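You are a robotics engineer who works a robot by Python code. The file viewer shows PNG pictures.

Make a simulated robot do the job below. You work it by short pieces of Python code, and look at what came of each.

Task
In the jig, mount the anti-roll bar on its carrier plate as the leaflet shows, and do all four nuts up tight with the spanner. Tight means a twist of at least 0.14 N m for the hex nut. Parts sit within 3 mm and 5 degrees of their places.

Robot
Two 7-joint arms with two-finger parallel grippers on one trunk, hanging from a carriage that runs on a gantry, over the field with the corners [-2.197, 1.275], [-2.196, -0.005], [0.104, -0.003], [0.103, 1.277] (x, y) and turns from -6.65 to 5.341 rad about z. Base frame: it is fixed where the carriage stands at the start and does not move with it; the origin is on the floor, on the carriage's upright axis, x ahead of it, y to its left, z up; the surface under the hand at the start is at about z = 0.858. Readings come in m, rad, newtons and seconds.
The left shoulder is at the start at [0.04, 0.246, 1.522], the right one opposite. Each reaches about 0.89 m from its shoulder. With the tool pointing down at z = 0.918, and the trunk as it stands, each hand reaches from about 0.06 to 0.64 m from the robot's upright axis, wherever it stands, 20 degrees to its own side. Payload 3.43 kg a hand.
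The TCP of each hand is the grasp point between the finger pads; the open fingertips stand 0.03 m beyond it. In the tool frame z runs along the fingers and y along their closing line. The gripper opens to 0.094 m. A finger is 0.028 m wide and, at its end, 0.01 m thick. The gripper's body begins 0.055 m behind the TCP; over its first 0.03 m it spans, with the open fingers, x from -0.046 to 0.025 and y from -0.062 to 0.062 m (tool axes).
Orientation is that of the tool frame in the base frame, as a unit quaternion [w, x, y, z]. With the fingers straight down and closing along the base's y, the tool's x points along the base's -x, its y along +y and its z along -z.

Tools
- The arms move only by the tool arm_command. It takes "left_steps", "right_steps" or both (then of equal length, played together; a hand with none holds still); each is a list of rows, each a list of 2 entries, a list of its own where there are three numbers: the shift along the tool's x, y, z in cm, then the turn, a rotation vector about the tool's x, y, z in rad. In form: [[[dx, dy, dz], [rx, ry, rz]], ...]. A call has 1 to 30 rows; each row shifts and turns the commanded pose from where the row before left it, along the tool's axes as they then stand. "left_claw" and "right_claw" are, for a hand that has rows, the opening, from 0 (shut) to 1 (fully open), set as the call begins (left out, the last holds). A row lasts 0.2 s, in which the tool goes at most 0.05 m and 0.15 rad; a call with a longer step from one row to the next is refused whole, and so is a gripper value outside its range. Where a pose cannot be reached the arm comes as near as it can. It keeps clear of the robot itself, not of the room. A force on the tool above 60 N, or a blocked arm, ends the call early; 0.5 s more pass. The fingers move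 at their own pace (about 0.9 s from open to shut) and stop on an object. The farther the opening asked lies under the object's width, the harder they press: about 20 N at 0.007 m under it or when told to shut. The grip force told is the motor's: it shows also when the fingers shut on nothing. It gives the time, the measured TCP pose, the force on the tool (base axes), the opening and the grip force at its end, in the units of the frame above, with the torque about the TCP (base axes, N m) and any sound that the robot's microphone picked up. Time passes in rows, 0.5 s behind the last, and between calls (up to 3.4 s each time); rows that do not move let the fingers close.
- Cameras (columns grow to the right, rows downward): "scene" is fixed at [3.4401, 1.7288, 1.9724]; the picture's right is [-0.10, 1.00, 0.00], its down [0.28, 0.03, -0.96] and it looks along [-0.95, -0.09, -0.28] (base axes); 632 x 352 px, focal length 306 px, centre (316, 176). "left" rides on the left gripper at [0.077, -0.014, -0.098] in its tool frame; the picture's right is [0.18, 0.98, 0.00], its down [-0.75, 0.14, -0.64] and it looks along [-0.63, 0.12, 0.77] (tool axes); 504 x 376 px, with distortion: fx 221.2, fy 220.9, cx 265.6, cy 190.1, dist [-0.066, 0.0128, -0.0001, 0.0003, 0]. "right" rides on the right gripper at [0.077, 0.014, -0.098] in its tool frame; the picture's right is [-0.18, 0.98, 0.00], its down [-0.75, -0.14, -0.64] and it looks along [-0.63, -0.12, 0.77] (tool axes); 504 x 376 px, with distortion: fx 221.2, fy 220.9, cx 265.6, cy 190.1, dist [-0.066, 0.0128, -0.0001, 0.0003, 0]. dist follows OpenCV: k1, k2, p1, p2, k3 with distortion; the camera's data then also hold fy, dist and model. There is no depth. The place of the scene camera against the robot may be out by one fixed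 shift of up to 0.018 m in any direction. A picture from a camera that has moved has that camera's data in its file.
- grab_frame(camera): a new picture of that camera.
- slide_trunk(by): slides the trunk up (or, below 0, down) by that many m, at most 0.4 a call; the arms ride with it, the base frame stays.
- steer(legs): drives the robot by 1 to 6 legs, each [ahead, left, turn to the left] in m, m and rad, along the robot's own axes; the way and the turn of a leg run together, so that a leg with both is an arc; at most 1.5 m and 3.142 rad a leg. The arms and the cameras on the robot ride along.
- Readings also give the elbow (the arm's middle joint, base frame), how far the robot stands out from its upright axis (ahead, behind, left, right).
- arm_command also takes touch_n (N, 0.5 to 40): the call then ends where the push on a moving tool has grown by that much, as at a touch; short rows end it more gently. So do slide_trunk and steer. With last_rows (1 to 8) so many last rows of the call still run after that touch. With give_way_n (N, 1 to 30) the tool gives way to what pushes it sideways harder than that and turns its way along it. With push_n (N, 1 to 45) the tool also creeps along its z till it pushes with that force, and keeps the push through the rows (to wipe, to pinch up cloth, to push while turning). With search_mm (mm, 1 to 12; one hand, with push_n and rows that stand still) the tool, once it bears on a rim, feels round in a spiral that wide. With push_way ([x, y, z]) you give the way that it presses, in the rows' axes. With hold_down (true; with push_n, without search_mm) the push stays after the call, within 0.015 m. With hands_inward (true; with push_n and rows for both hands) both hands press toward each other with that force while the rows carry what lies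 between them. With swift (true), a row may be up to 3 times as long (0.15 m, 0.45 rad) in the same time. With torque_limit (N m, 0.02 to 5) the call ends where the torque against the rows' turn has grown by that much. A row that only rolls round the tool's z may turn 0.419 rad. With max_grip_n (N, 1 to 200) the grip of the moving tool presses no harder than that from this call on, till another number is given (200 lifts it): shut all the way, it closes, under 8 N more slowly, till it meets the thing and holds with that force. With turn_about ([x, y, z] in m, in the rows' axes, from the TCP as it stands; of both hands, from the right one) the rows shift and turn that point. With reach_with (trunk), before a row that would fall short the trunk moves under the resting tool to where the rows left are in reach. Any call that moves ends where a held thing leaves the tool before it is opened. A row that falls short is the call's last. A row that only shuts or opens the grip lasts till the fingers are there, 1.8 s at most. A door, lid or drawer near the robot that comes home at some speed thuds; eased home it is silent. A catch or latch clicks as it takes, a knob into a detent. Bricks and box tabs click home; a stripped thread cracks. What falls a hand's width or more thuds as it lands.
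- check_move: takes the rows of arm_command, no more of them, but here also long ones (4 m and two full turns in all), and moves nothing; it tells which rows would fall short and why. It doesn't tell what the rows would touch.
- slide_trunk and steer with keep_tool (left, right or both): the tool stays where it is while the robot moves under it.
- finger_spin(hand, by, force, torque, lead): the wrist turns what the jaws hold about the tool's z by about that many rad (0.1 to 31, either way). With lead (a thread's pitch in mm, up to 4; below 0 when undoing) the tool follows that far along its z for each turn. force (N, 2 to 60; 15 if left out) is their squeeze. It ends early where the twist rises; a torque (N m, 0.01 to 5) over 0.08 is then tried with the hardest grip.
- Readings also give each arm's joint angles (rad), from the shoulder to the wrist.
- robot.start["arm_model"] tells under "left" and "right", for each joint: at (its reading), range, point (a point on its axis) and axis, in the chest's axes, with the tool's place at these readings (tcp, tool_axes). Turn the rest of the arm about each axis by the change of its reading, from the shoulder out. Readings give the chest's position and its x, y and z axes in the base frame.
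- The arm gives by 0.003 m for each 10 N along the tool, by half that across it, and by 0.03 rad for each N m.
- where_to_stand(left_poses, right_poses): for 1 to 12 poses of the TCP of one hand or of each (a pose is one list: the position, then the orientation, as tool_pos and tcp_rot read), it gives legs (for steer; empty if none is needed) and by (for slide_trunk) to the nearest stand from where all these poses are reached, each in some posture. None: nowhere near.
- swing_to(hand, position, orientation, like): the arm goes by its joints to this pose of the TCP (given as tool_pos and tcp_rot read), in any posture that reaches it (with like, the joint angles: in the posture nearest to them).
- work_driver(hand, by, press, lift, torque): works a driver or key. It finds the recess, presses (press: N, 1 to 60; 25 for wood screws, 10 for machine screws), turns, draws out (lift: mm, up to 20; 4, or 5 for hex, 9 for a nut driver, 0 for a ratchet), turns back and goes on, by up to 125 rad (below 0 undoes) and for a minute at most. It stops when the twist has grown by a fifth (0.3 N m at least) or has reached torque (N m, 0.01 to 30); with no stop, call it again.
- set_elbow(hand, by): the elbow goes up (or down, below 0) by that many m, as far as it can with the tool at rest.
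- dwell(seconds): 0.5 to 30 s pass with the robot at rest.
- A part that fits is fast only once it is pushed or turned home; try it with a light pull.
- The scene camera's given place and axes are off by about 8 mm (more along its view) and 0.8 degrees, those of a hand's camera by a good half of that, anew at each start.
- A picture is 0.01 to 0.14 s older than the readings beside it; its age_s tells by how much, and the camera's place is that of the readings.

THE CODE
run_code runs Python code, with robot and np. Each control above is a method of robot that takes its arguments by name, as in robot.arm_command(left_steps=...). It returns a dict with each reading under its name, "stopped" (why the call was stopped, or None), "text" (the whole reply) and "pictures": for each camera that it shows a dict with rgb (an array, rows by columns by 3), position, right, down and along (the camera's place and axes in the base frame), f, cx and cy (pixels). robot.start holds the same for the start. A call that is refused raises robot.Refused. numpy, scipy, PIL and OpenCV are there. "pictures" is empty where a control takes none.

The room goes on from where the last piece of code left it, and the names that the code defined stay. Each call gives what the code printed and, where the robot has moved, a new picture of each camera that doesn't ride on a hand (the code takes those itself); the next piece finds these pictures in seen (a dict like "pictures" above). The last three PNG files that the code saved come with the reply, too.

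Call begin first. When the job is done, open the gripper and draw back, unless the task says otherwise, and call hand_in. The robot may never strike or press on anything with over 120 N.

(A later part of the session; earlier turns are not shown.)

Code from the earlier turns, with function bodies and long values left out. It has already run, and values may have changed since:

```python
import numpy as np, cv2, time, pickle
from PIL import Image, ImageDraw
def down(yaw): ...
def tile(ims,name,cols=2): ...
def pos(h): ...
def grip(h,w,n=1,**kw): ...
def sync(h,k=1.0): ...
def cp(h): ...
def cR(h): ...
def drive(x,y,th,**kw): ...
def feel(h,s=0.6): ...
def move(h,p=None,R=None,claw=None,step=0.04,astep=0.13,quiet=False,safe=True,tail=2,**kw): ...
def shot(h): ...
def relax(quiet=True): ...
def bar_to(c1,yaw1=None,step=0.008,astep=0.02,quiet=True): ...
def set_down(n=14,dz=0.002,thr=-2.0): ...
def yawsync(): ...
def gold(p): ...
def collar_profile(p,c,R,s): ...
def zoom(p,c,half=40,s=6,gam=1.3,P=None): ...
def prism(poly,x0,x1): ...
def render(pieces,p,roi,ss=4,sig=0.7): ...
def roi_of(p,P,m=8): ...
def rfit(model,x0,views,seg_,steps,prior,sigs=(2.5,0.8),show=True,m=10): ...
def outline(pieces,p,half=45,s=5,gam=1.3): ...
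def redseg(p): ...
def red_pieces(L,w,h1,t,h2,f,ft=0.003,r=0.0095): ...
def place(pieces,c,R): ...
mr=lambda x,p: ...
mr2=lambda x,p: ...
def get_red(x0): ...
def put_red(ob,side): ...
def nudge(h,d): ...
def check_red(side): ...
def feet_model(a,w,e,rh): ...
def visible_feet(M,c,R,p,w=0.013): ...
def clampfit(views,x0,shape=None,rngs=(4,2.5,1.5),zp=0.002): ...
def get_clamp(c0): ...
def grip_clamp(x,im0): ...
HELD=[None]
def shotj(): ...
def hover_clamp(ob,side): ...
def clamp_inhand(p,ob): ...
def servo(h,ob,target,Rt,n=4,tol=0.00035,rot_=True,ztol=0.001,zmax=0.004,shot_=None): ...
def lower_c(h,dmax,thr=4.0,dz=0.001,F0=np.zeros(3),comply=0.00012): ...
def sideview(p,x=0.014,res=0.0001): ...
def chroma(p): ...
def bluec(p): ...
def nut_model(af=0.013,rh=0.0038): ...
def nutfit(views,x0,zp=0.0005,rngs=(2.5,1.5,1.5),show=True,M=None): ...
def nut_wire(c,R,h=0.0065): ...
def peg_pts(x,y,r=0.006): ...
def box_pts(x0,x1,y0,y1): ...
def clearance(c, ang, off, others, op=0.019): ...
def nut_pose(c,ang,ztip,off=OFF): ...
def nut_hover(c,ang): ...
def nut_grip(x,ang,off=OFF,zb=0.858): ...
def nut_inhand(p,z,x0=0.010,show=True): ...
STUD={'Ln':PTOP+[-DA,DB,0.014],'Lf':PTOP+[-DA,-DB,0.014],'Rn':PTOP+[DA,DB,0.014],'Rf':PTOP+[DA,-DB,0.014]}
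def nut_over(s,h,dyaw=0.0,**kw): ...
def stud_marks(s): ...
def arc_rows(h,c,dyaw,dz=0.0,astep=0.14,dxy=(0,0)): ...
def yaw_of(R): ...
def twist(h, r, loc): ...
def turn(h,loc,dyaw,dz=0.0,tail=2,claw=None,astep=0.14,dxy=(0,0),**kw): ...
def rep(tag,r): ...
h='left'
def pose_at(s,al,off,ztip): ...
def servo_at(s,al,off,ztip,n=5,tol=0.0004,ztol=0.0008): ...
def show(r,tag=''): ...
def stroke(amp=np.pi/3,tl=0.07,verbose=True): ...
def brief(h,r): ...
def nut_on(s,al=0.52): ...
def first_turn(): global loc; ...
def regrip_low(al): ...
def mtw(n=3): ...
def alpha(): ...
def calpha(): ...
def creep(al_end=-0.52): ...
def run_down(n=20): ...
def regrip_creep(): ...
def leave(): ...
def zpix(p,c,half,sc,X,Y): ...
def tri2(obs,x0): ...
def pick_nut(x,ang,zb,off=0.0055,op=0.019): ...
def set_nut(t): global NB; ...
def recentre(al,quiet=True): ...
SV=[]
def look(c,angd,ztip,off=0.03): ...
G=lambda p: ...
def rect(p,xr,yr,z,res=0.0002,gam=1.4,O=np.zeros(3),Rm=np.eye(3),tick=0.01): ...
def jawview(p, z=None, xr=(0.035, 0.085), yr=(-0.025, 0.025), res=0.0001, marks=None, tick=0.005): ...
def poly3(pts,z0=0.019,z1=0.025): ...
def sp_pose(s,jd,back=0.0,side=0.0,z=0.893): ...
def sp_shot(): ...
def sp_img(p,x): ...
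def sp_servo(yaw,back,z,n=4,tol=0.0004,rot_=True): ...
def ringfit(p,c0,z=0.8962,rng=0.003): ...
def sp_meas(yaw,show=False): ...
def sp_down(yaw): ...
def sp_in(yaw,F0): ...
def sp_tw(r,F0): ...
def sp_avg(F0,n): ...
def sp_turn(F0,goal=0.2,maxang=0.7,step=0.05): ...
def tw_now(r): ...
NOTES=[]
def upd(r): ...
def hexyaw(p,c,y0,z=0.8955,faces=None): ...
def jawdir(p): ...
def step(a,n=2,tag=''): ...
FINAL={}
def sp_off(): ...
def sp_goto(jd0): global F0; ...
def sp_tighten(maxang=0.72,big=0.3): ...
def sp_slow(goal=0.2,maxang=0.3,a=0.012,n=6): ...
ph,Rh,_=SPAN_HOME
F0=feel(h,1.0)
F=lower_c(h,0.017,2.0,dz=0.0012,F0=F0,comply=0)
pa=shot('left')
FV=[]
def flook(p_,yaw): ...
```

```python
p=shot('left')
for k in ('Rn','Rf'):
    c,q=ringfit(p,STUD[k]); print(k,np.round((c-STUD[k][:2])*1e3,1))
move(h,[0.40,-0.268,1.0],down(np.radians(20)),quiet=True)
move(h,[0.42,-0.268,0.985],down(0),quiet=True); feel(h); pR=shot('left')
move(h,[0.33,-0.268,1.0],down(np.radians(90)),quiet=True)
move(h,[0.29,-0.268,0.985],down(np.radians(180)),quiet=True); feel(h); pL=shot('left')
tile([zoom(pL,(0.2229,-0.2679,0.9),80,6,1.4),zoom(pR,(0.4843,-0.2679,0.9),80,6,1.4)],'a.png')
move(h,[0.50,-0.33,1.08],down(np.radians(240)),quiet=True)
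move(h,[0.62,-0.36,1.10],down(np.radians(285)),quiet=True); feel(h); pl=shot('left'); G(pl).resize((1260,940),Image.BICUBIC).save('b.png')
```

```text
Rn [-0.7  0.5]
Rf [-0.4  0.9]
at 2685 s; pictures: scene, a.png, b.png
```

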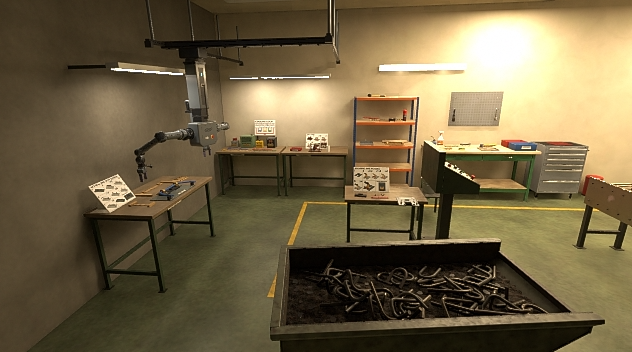

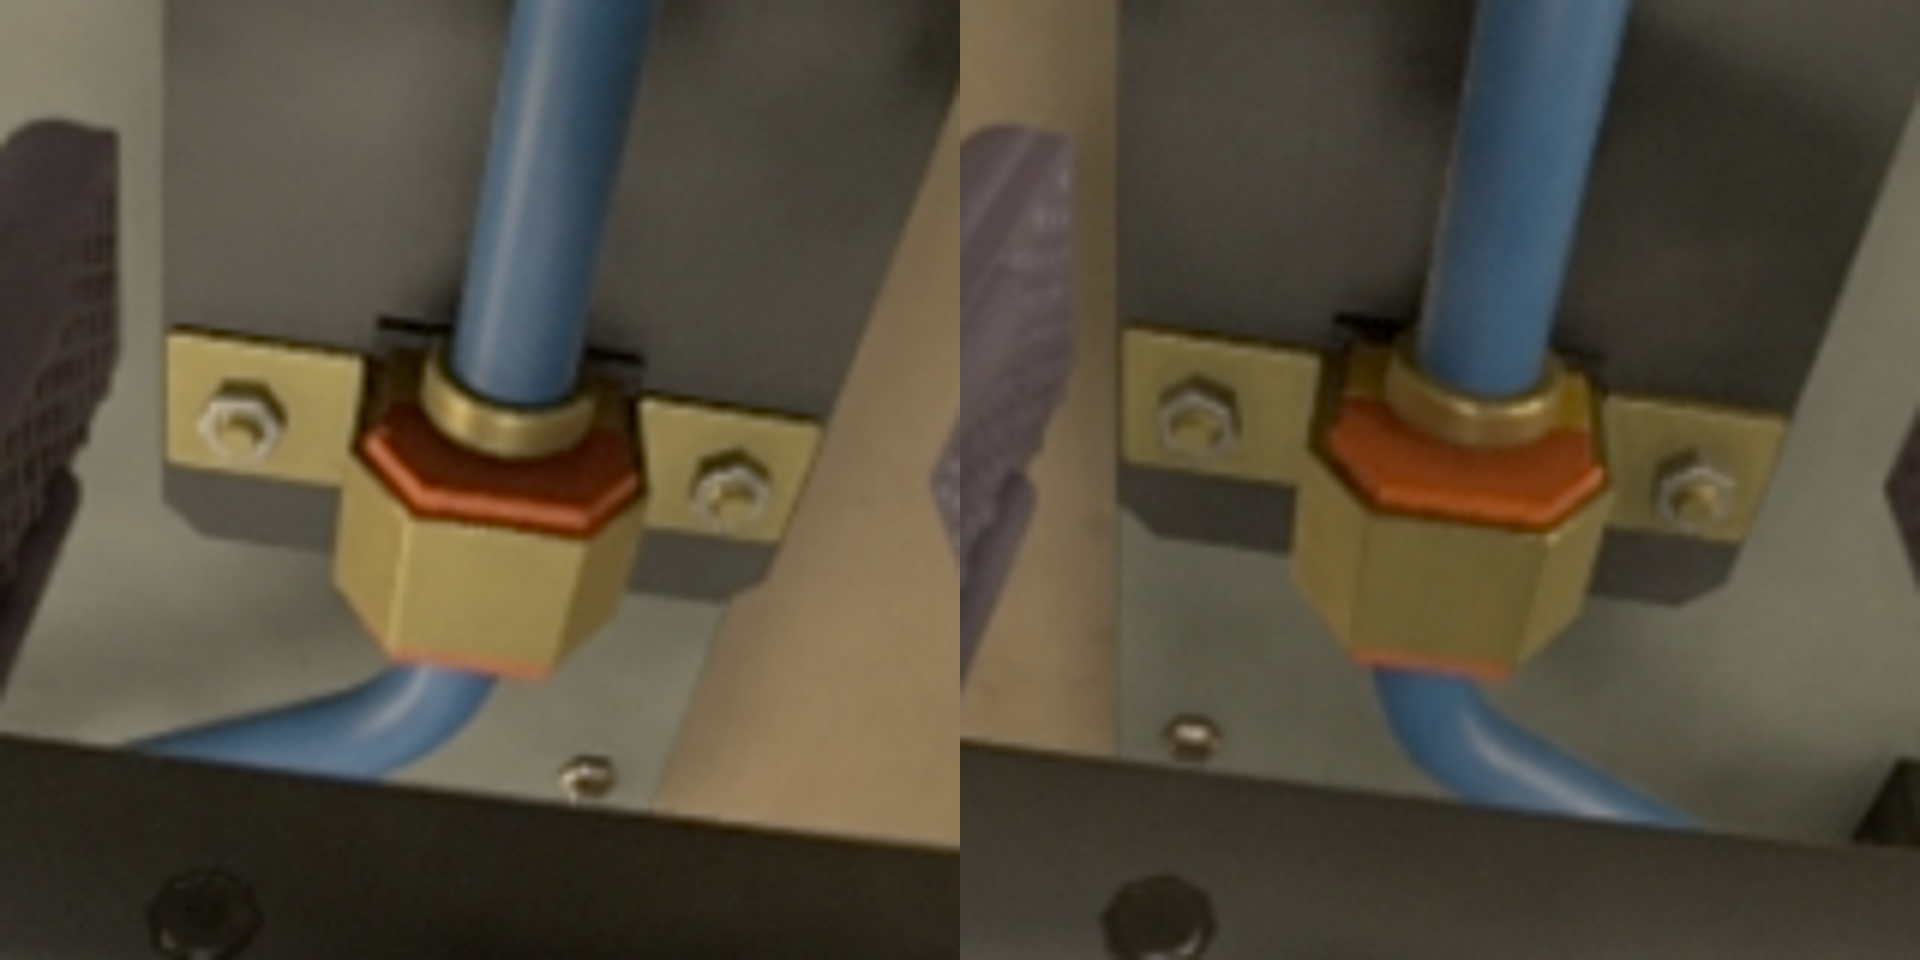

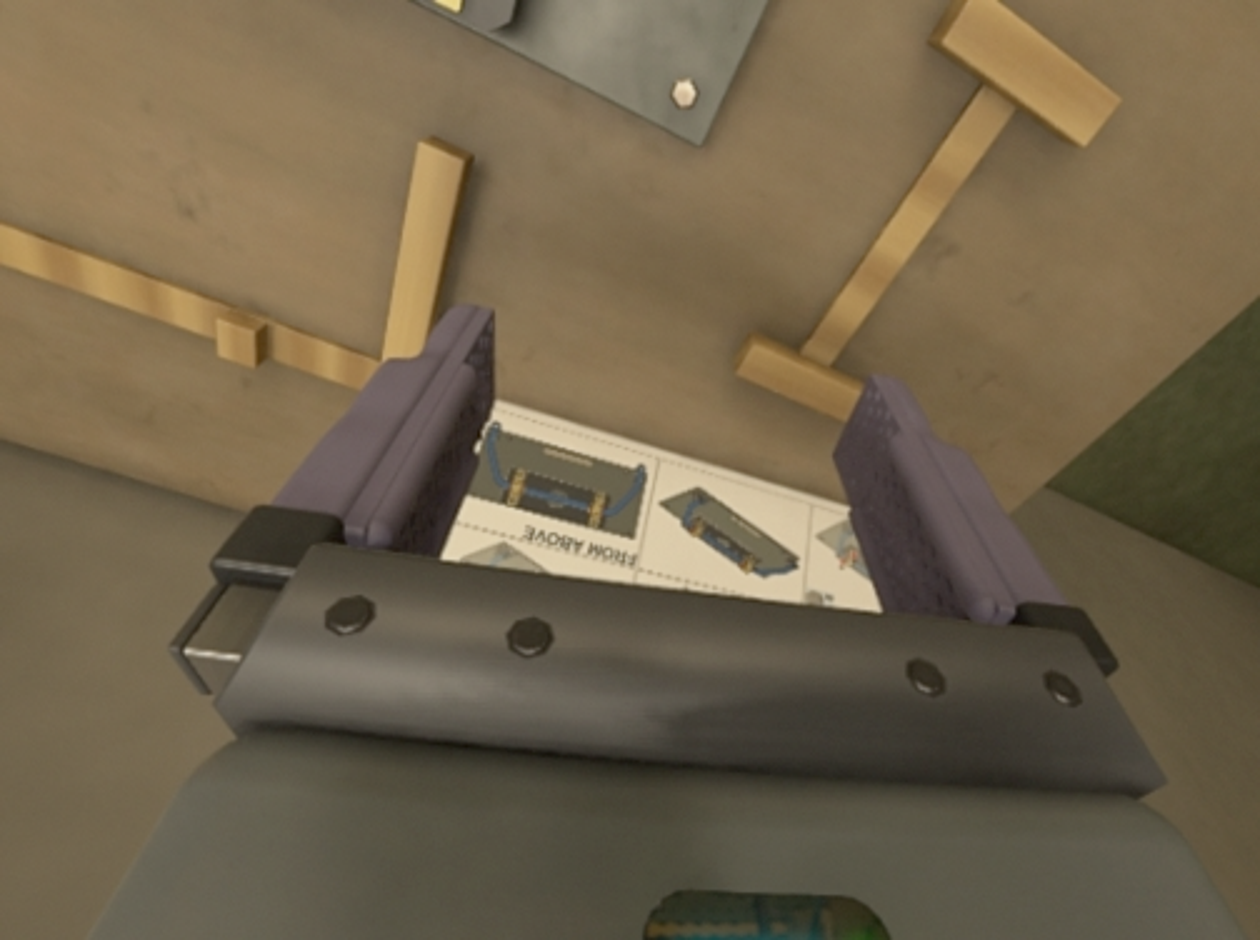

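```python
move(h,[0.50,-0.30,1.09],down(np.radians(190)),quiet=True)
move(h,[0.42,-0.24,1.08],down(np.radians(100)),quiet=True,claw=1.0)
r=upd(robot.slide_trunk(by=0.1)); sync('left'); sync('right')
drive(-0.05,0.33,-1.81)
r=upd(robot.dwell(seconds=2)); print(pos('left'),pos('right'),r['left_opening'],r['right_opening'],r['left_mean force'],NOTES)
G(shot('left')).resize((1008,752)).save('a.png')
```

```text
base [-0.0425, 0.3359, -1.807]
[0.3518 0.0581 1.1775] [-0.5034  0.143   1.2302] 0.0942 0.0939 [-0.05, 0.01, 0.11] []
at 2698 s; pictures: scene, a.png
```

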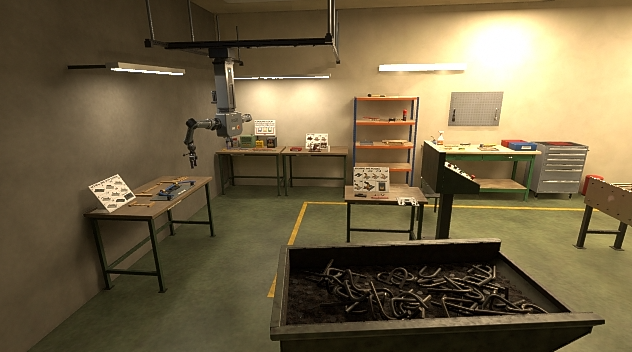

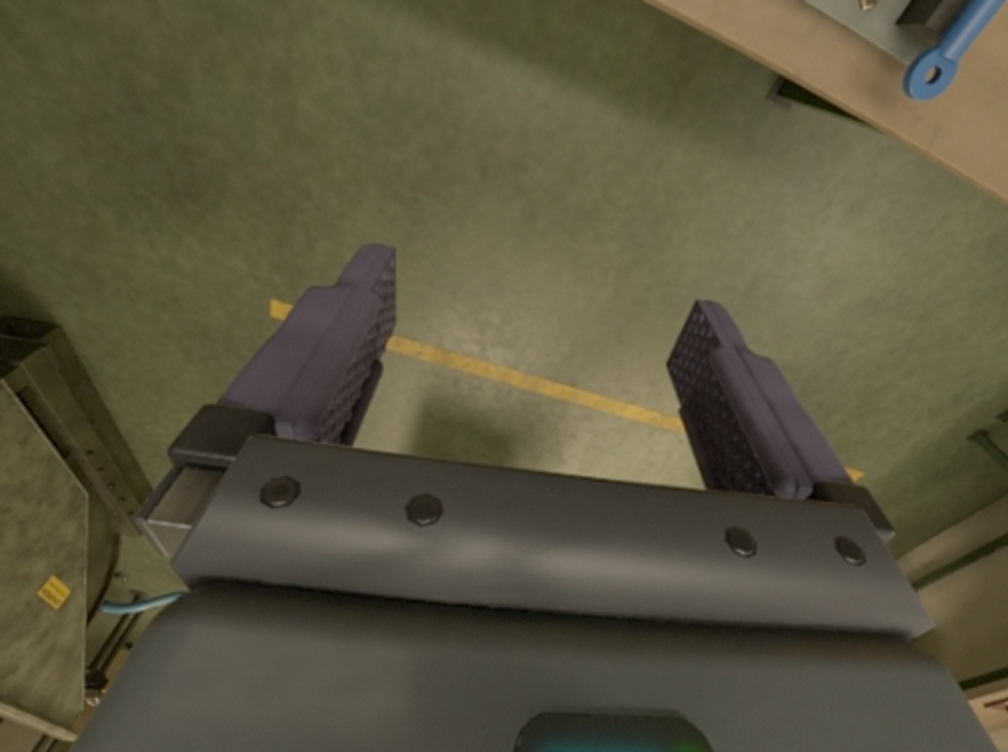

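Request:
hand_in()

```text
Handed in.
```

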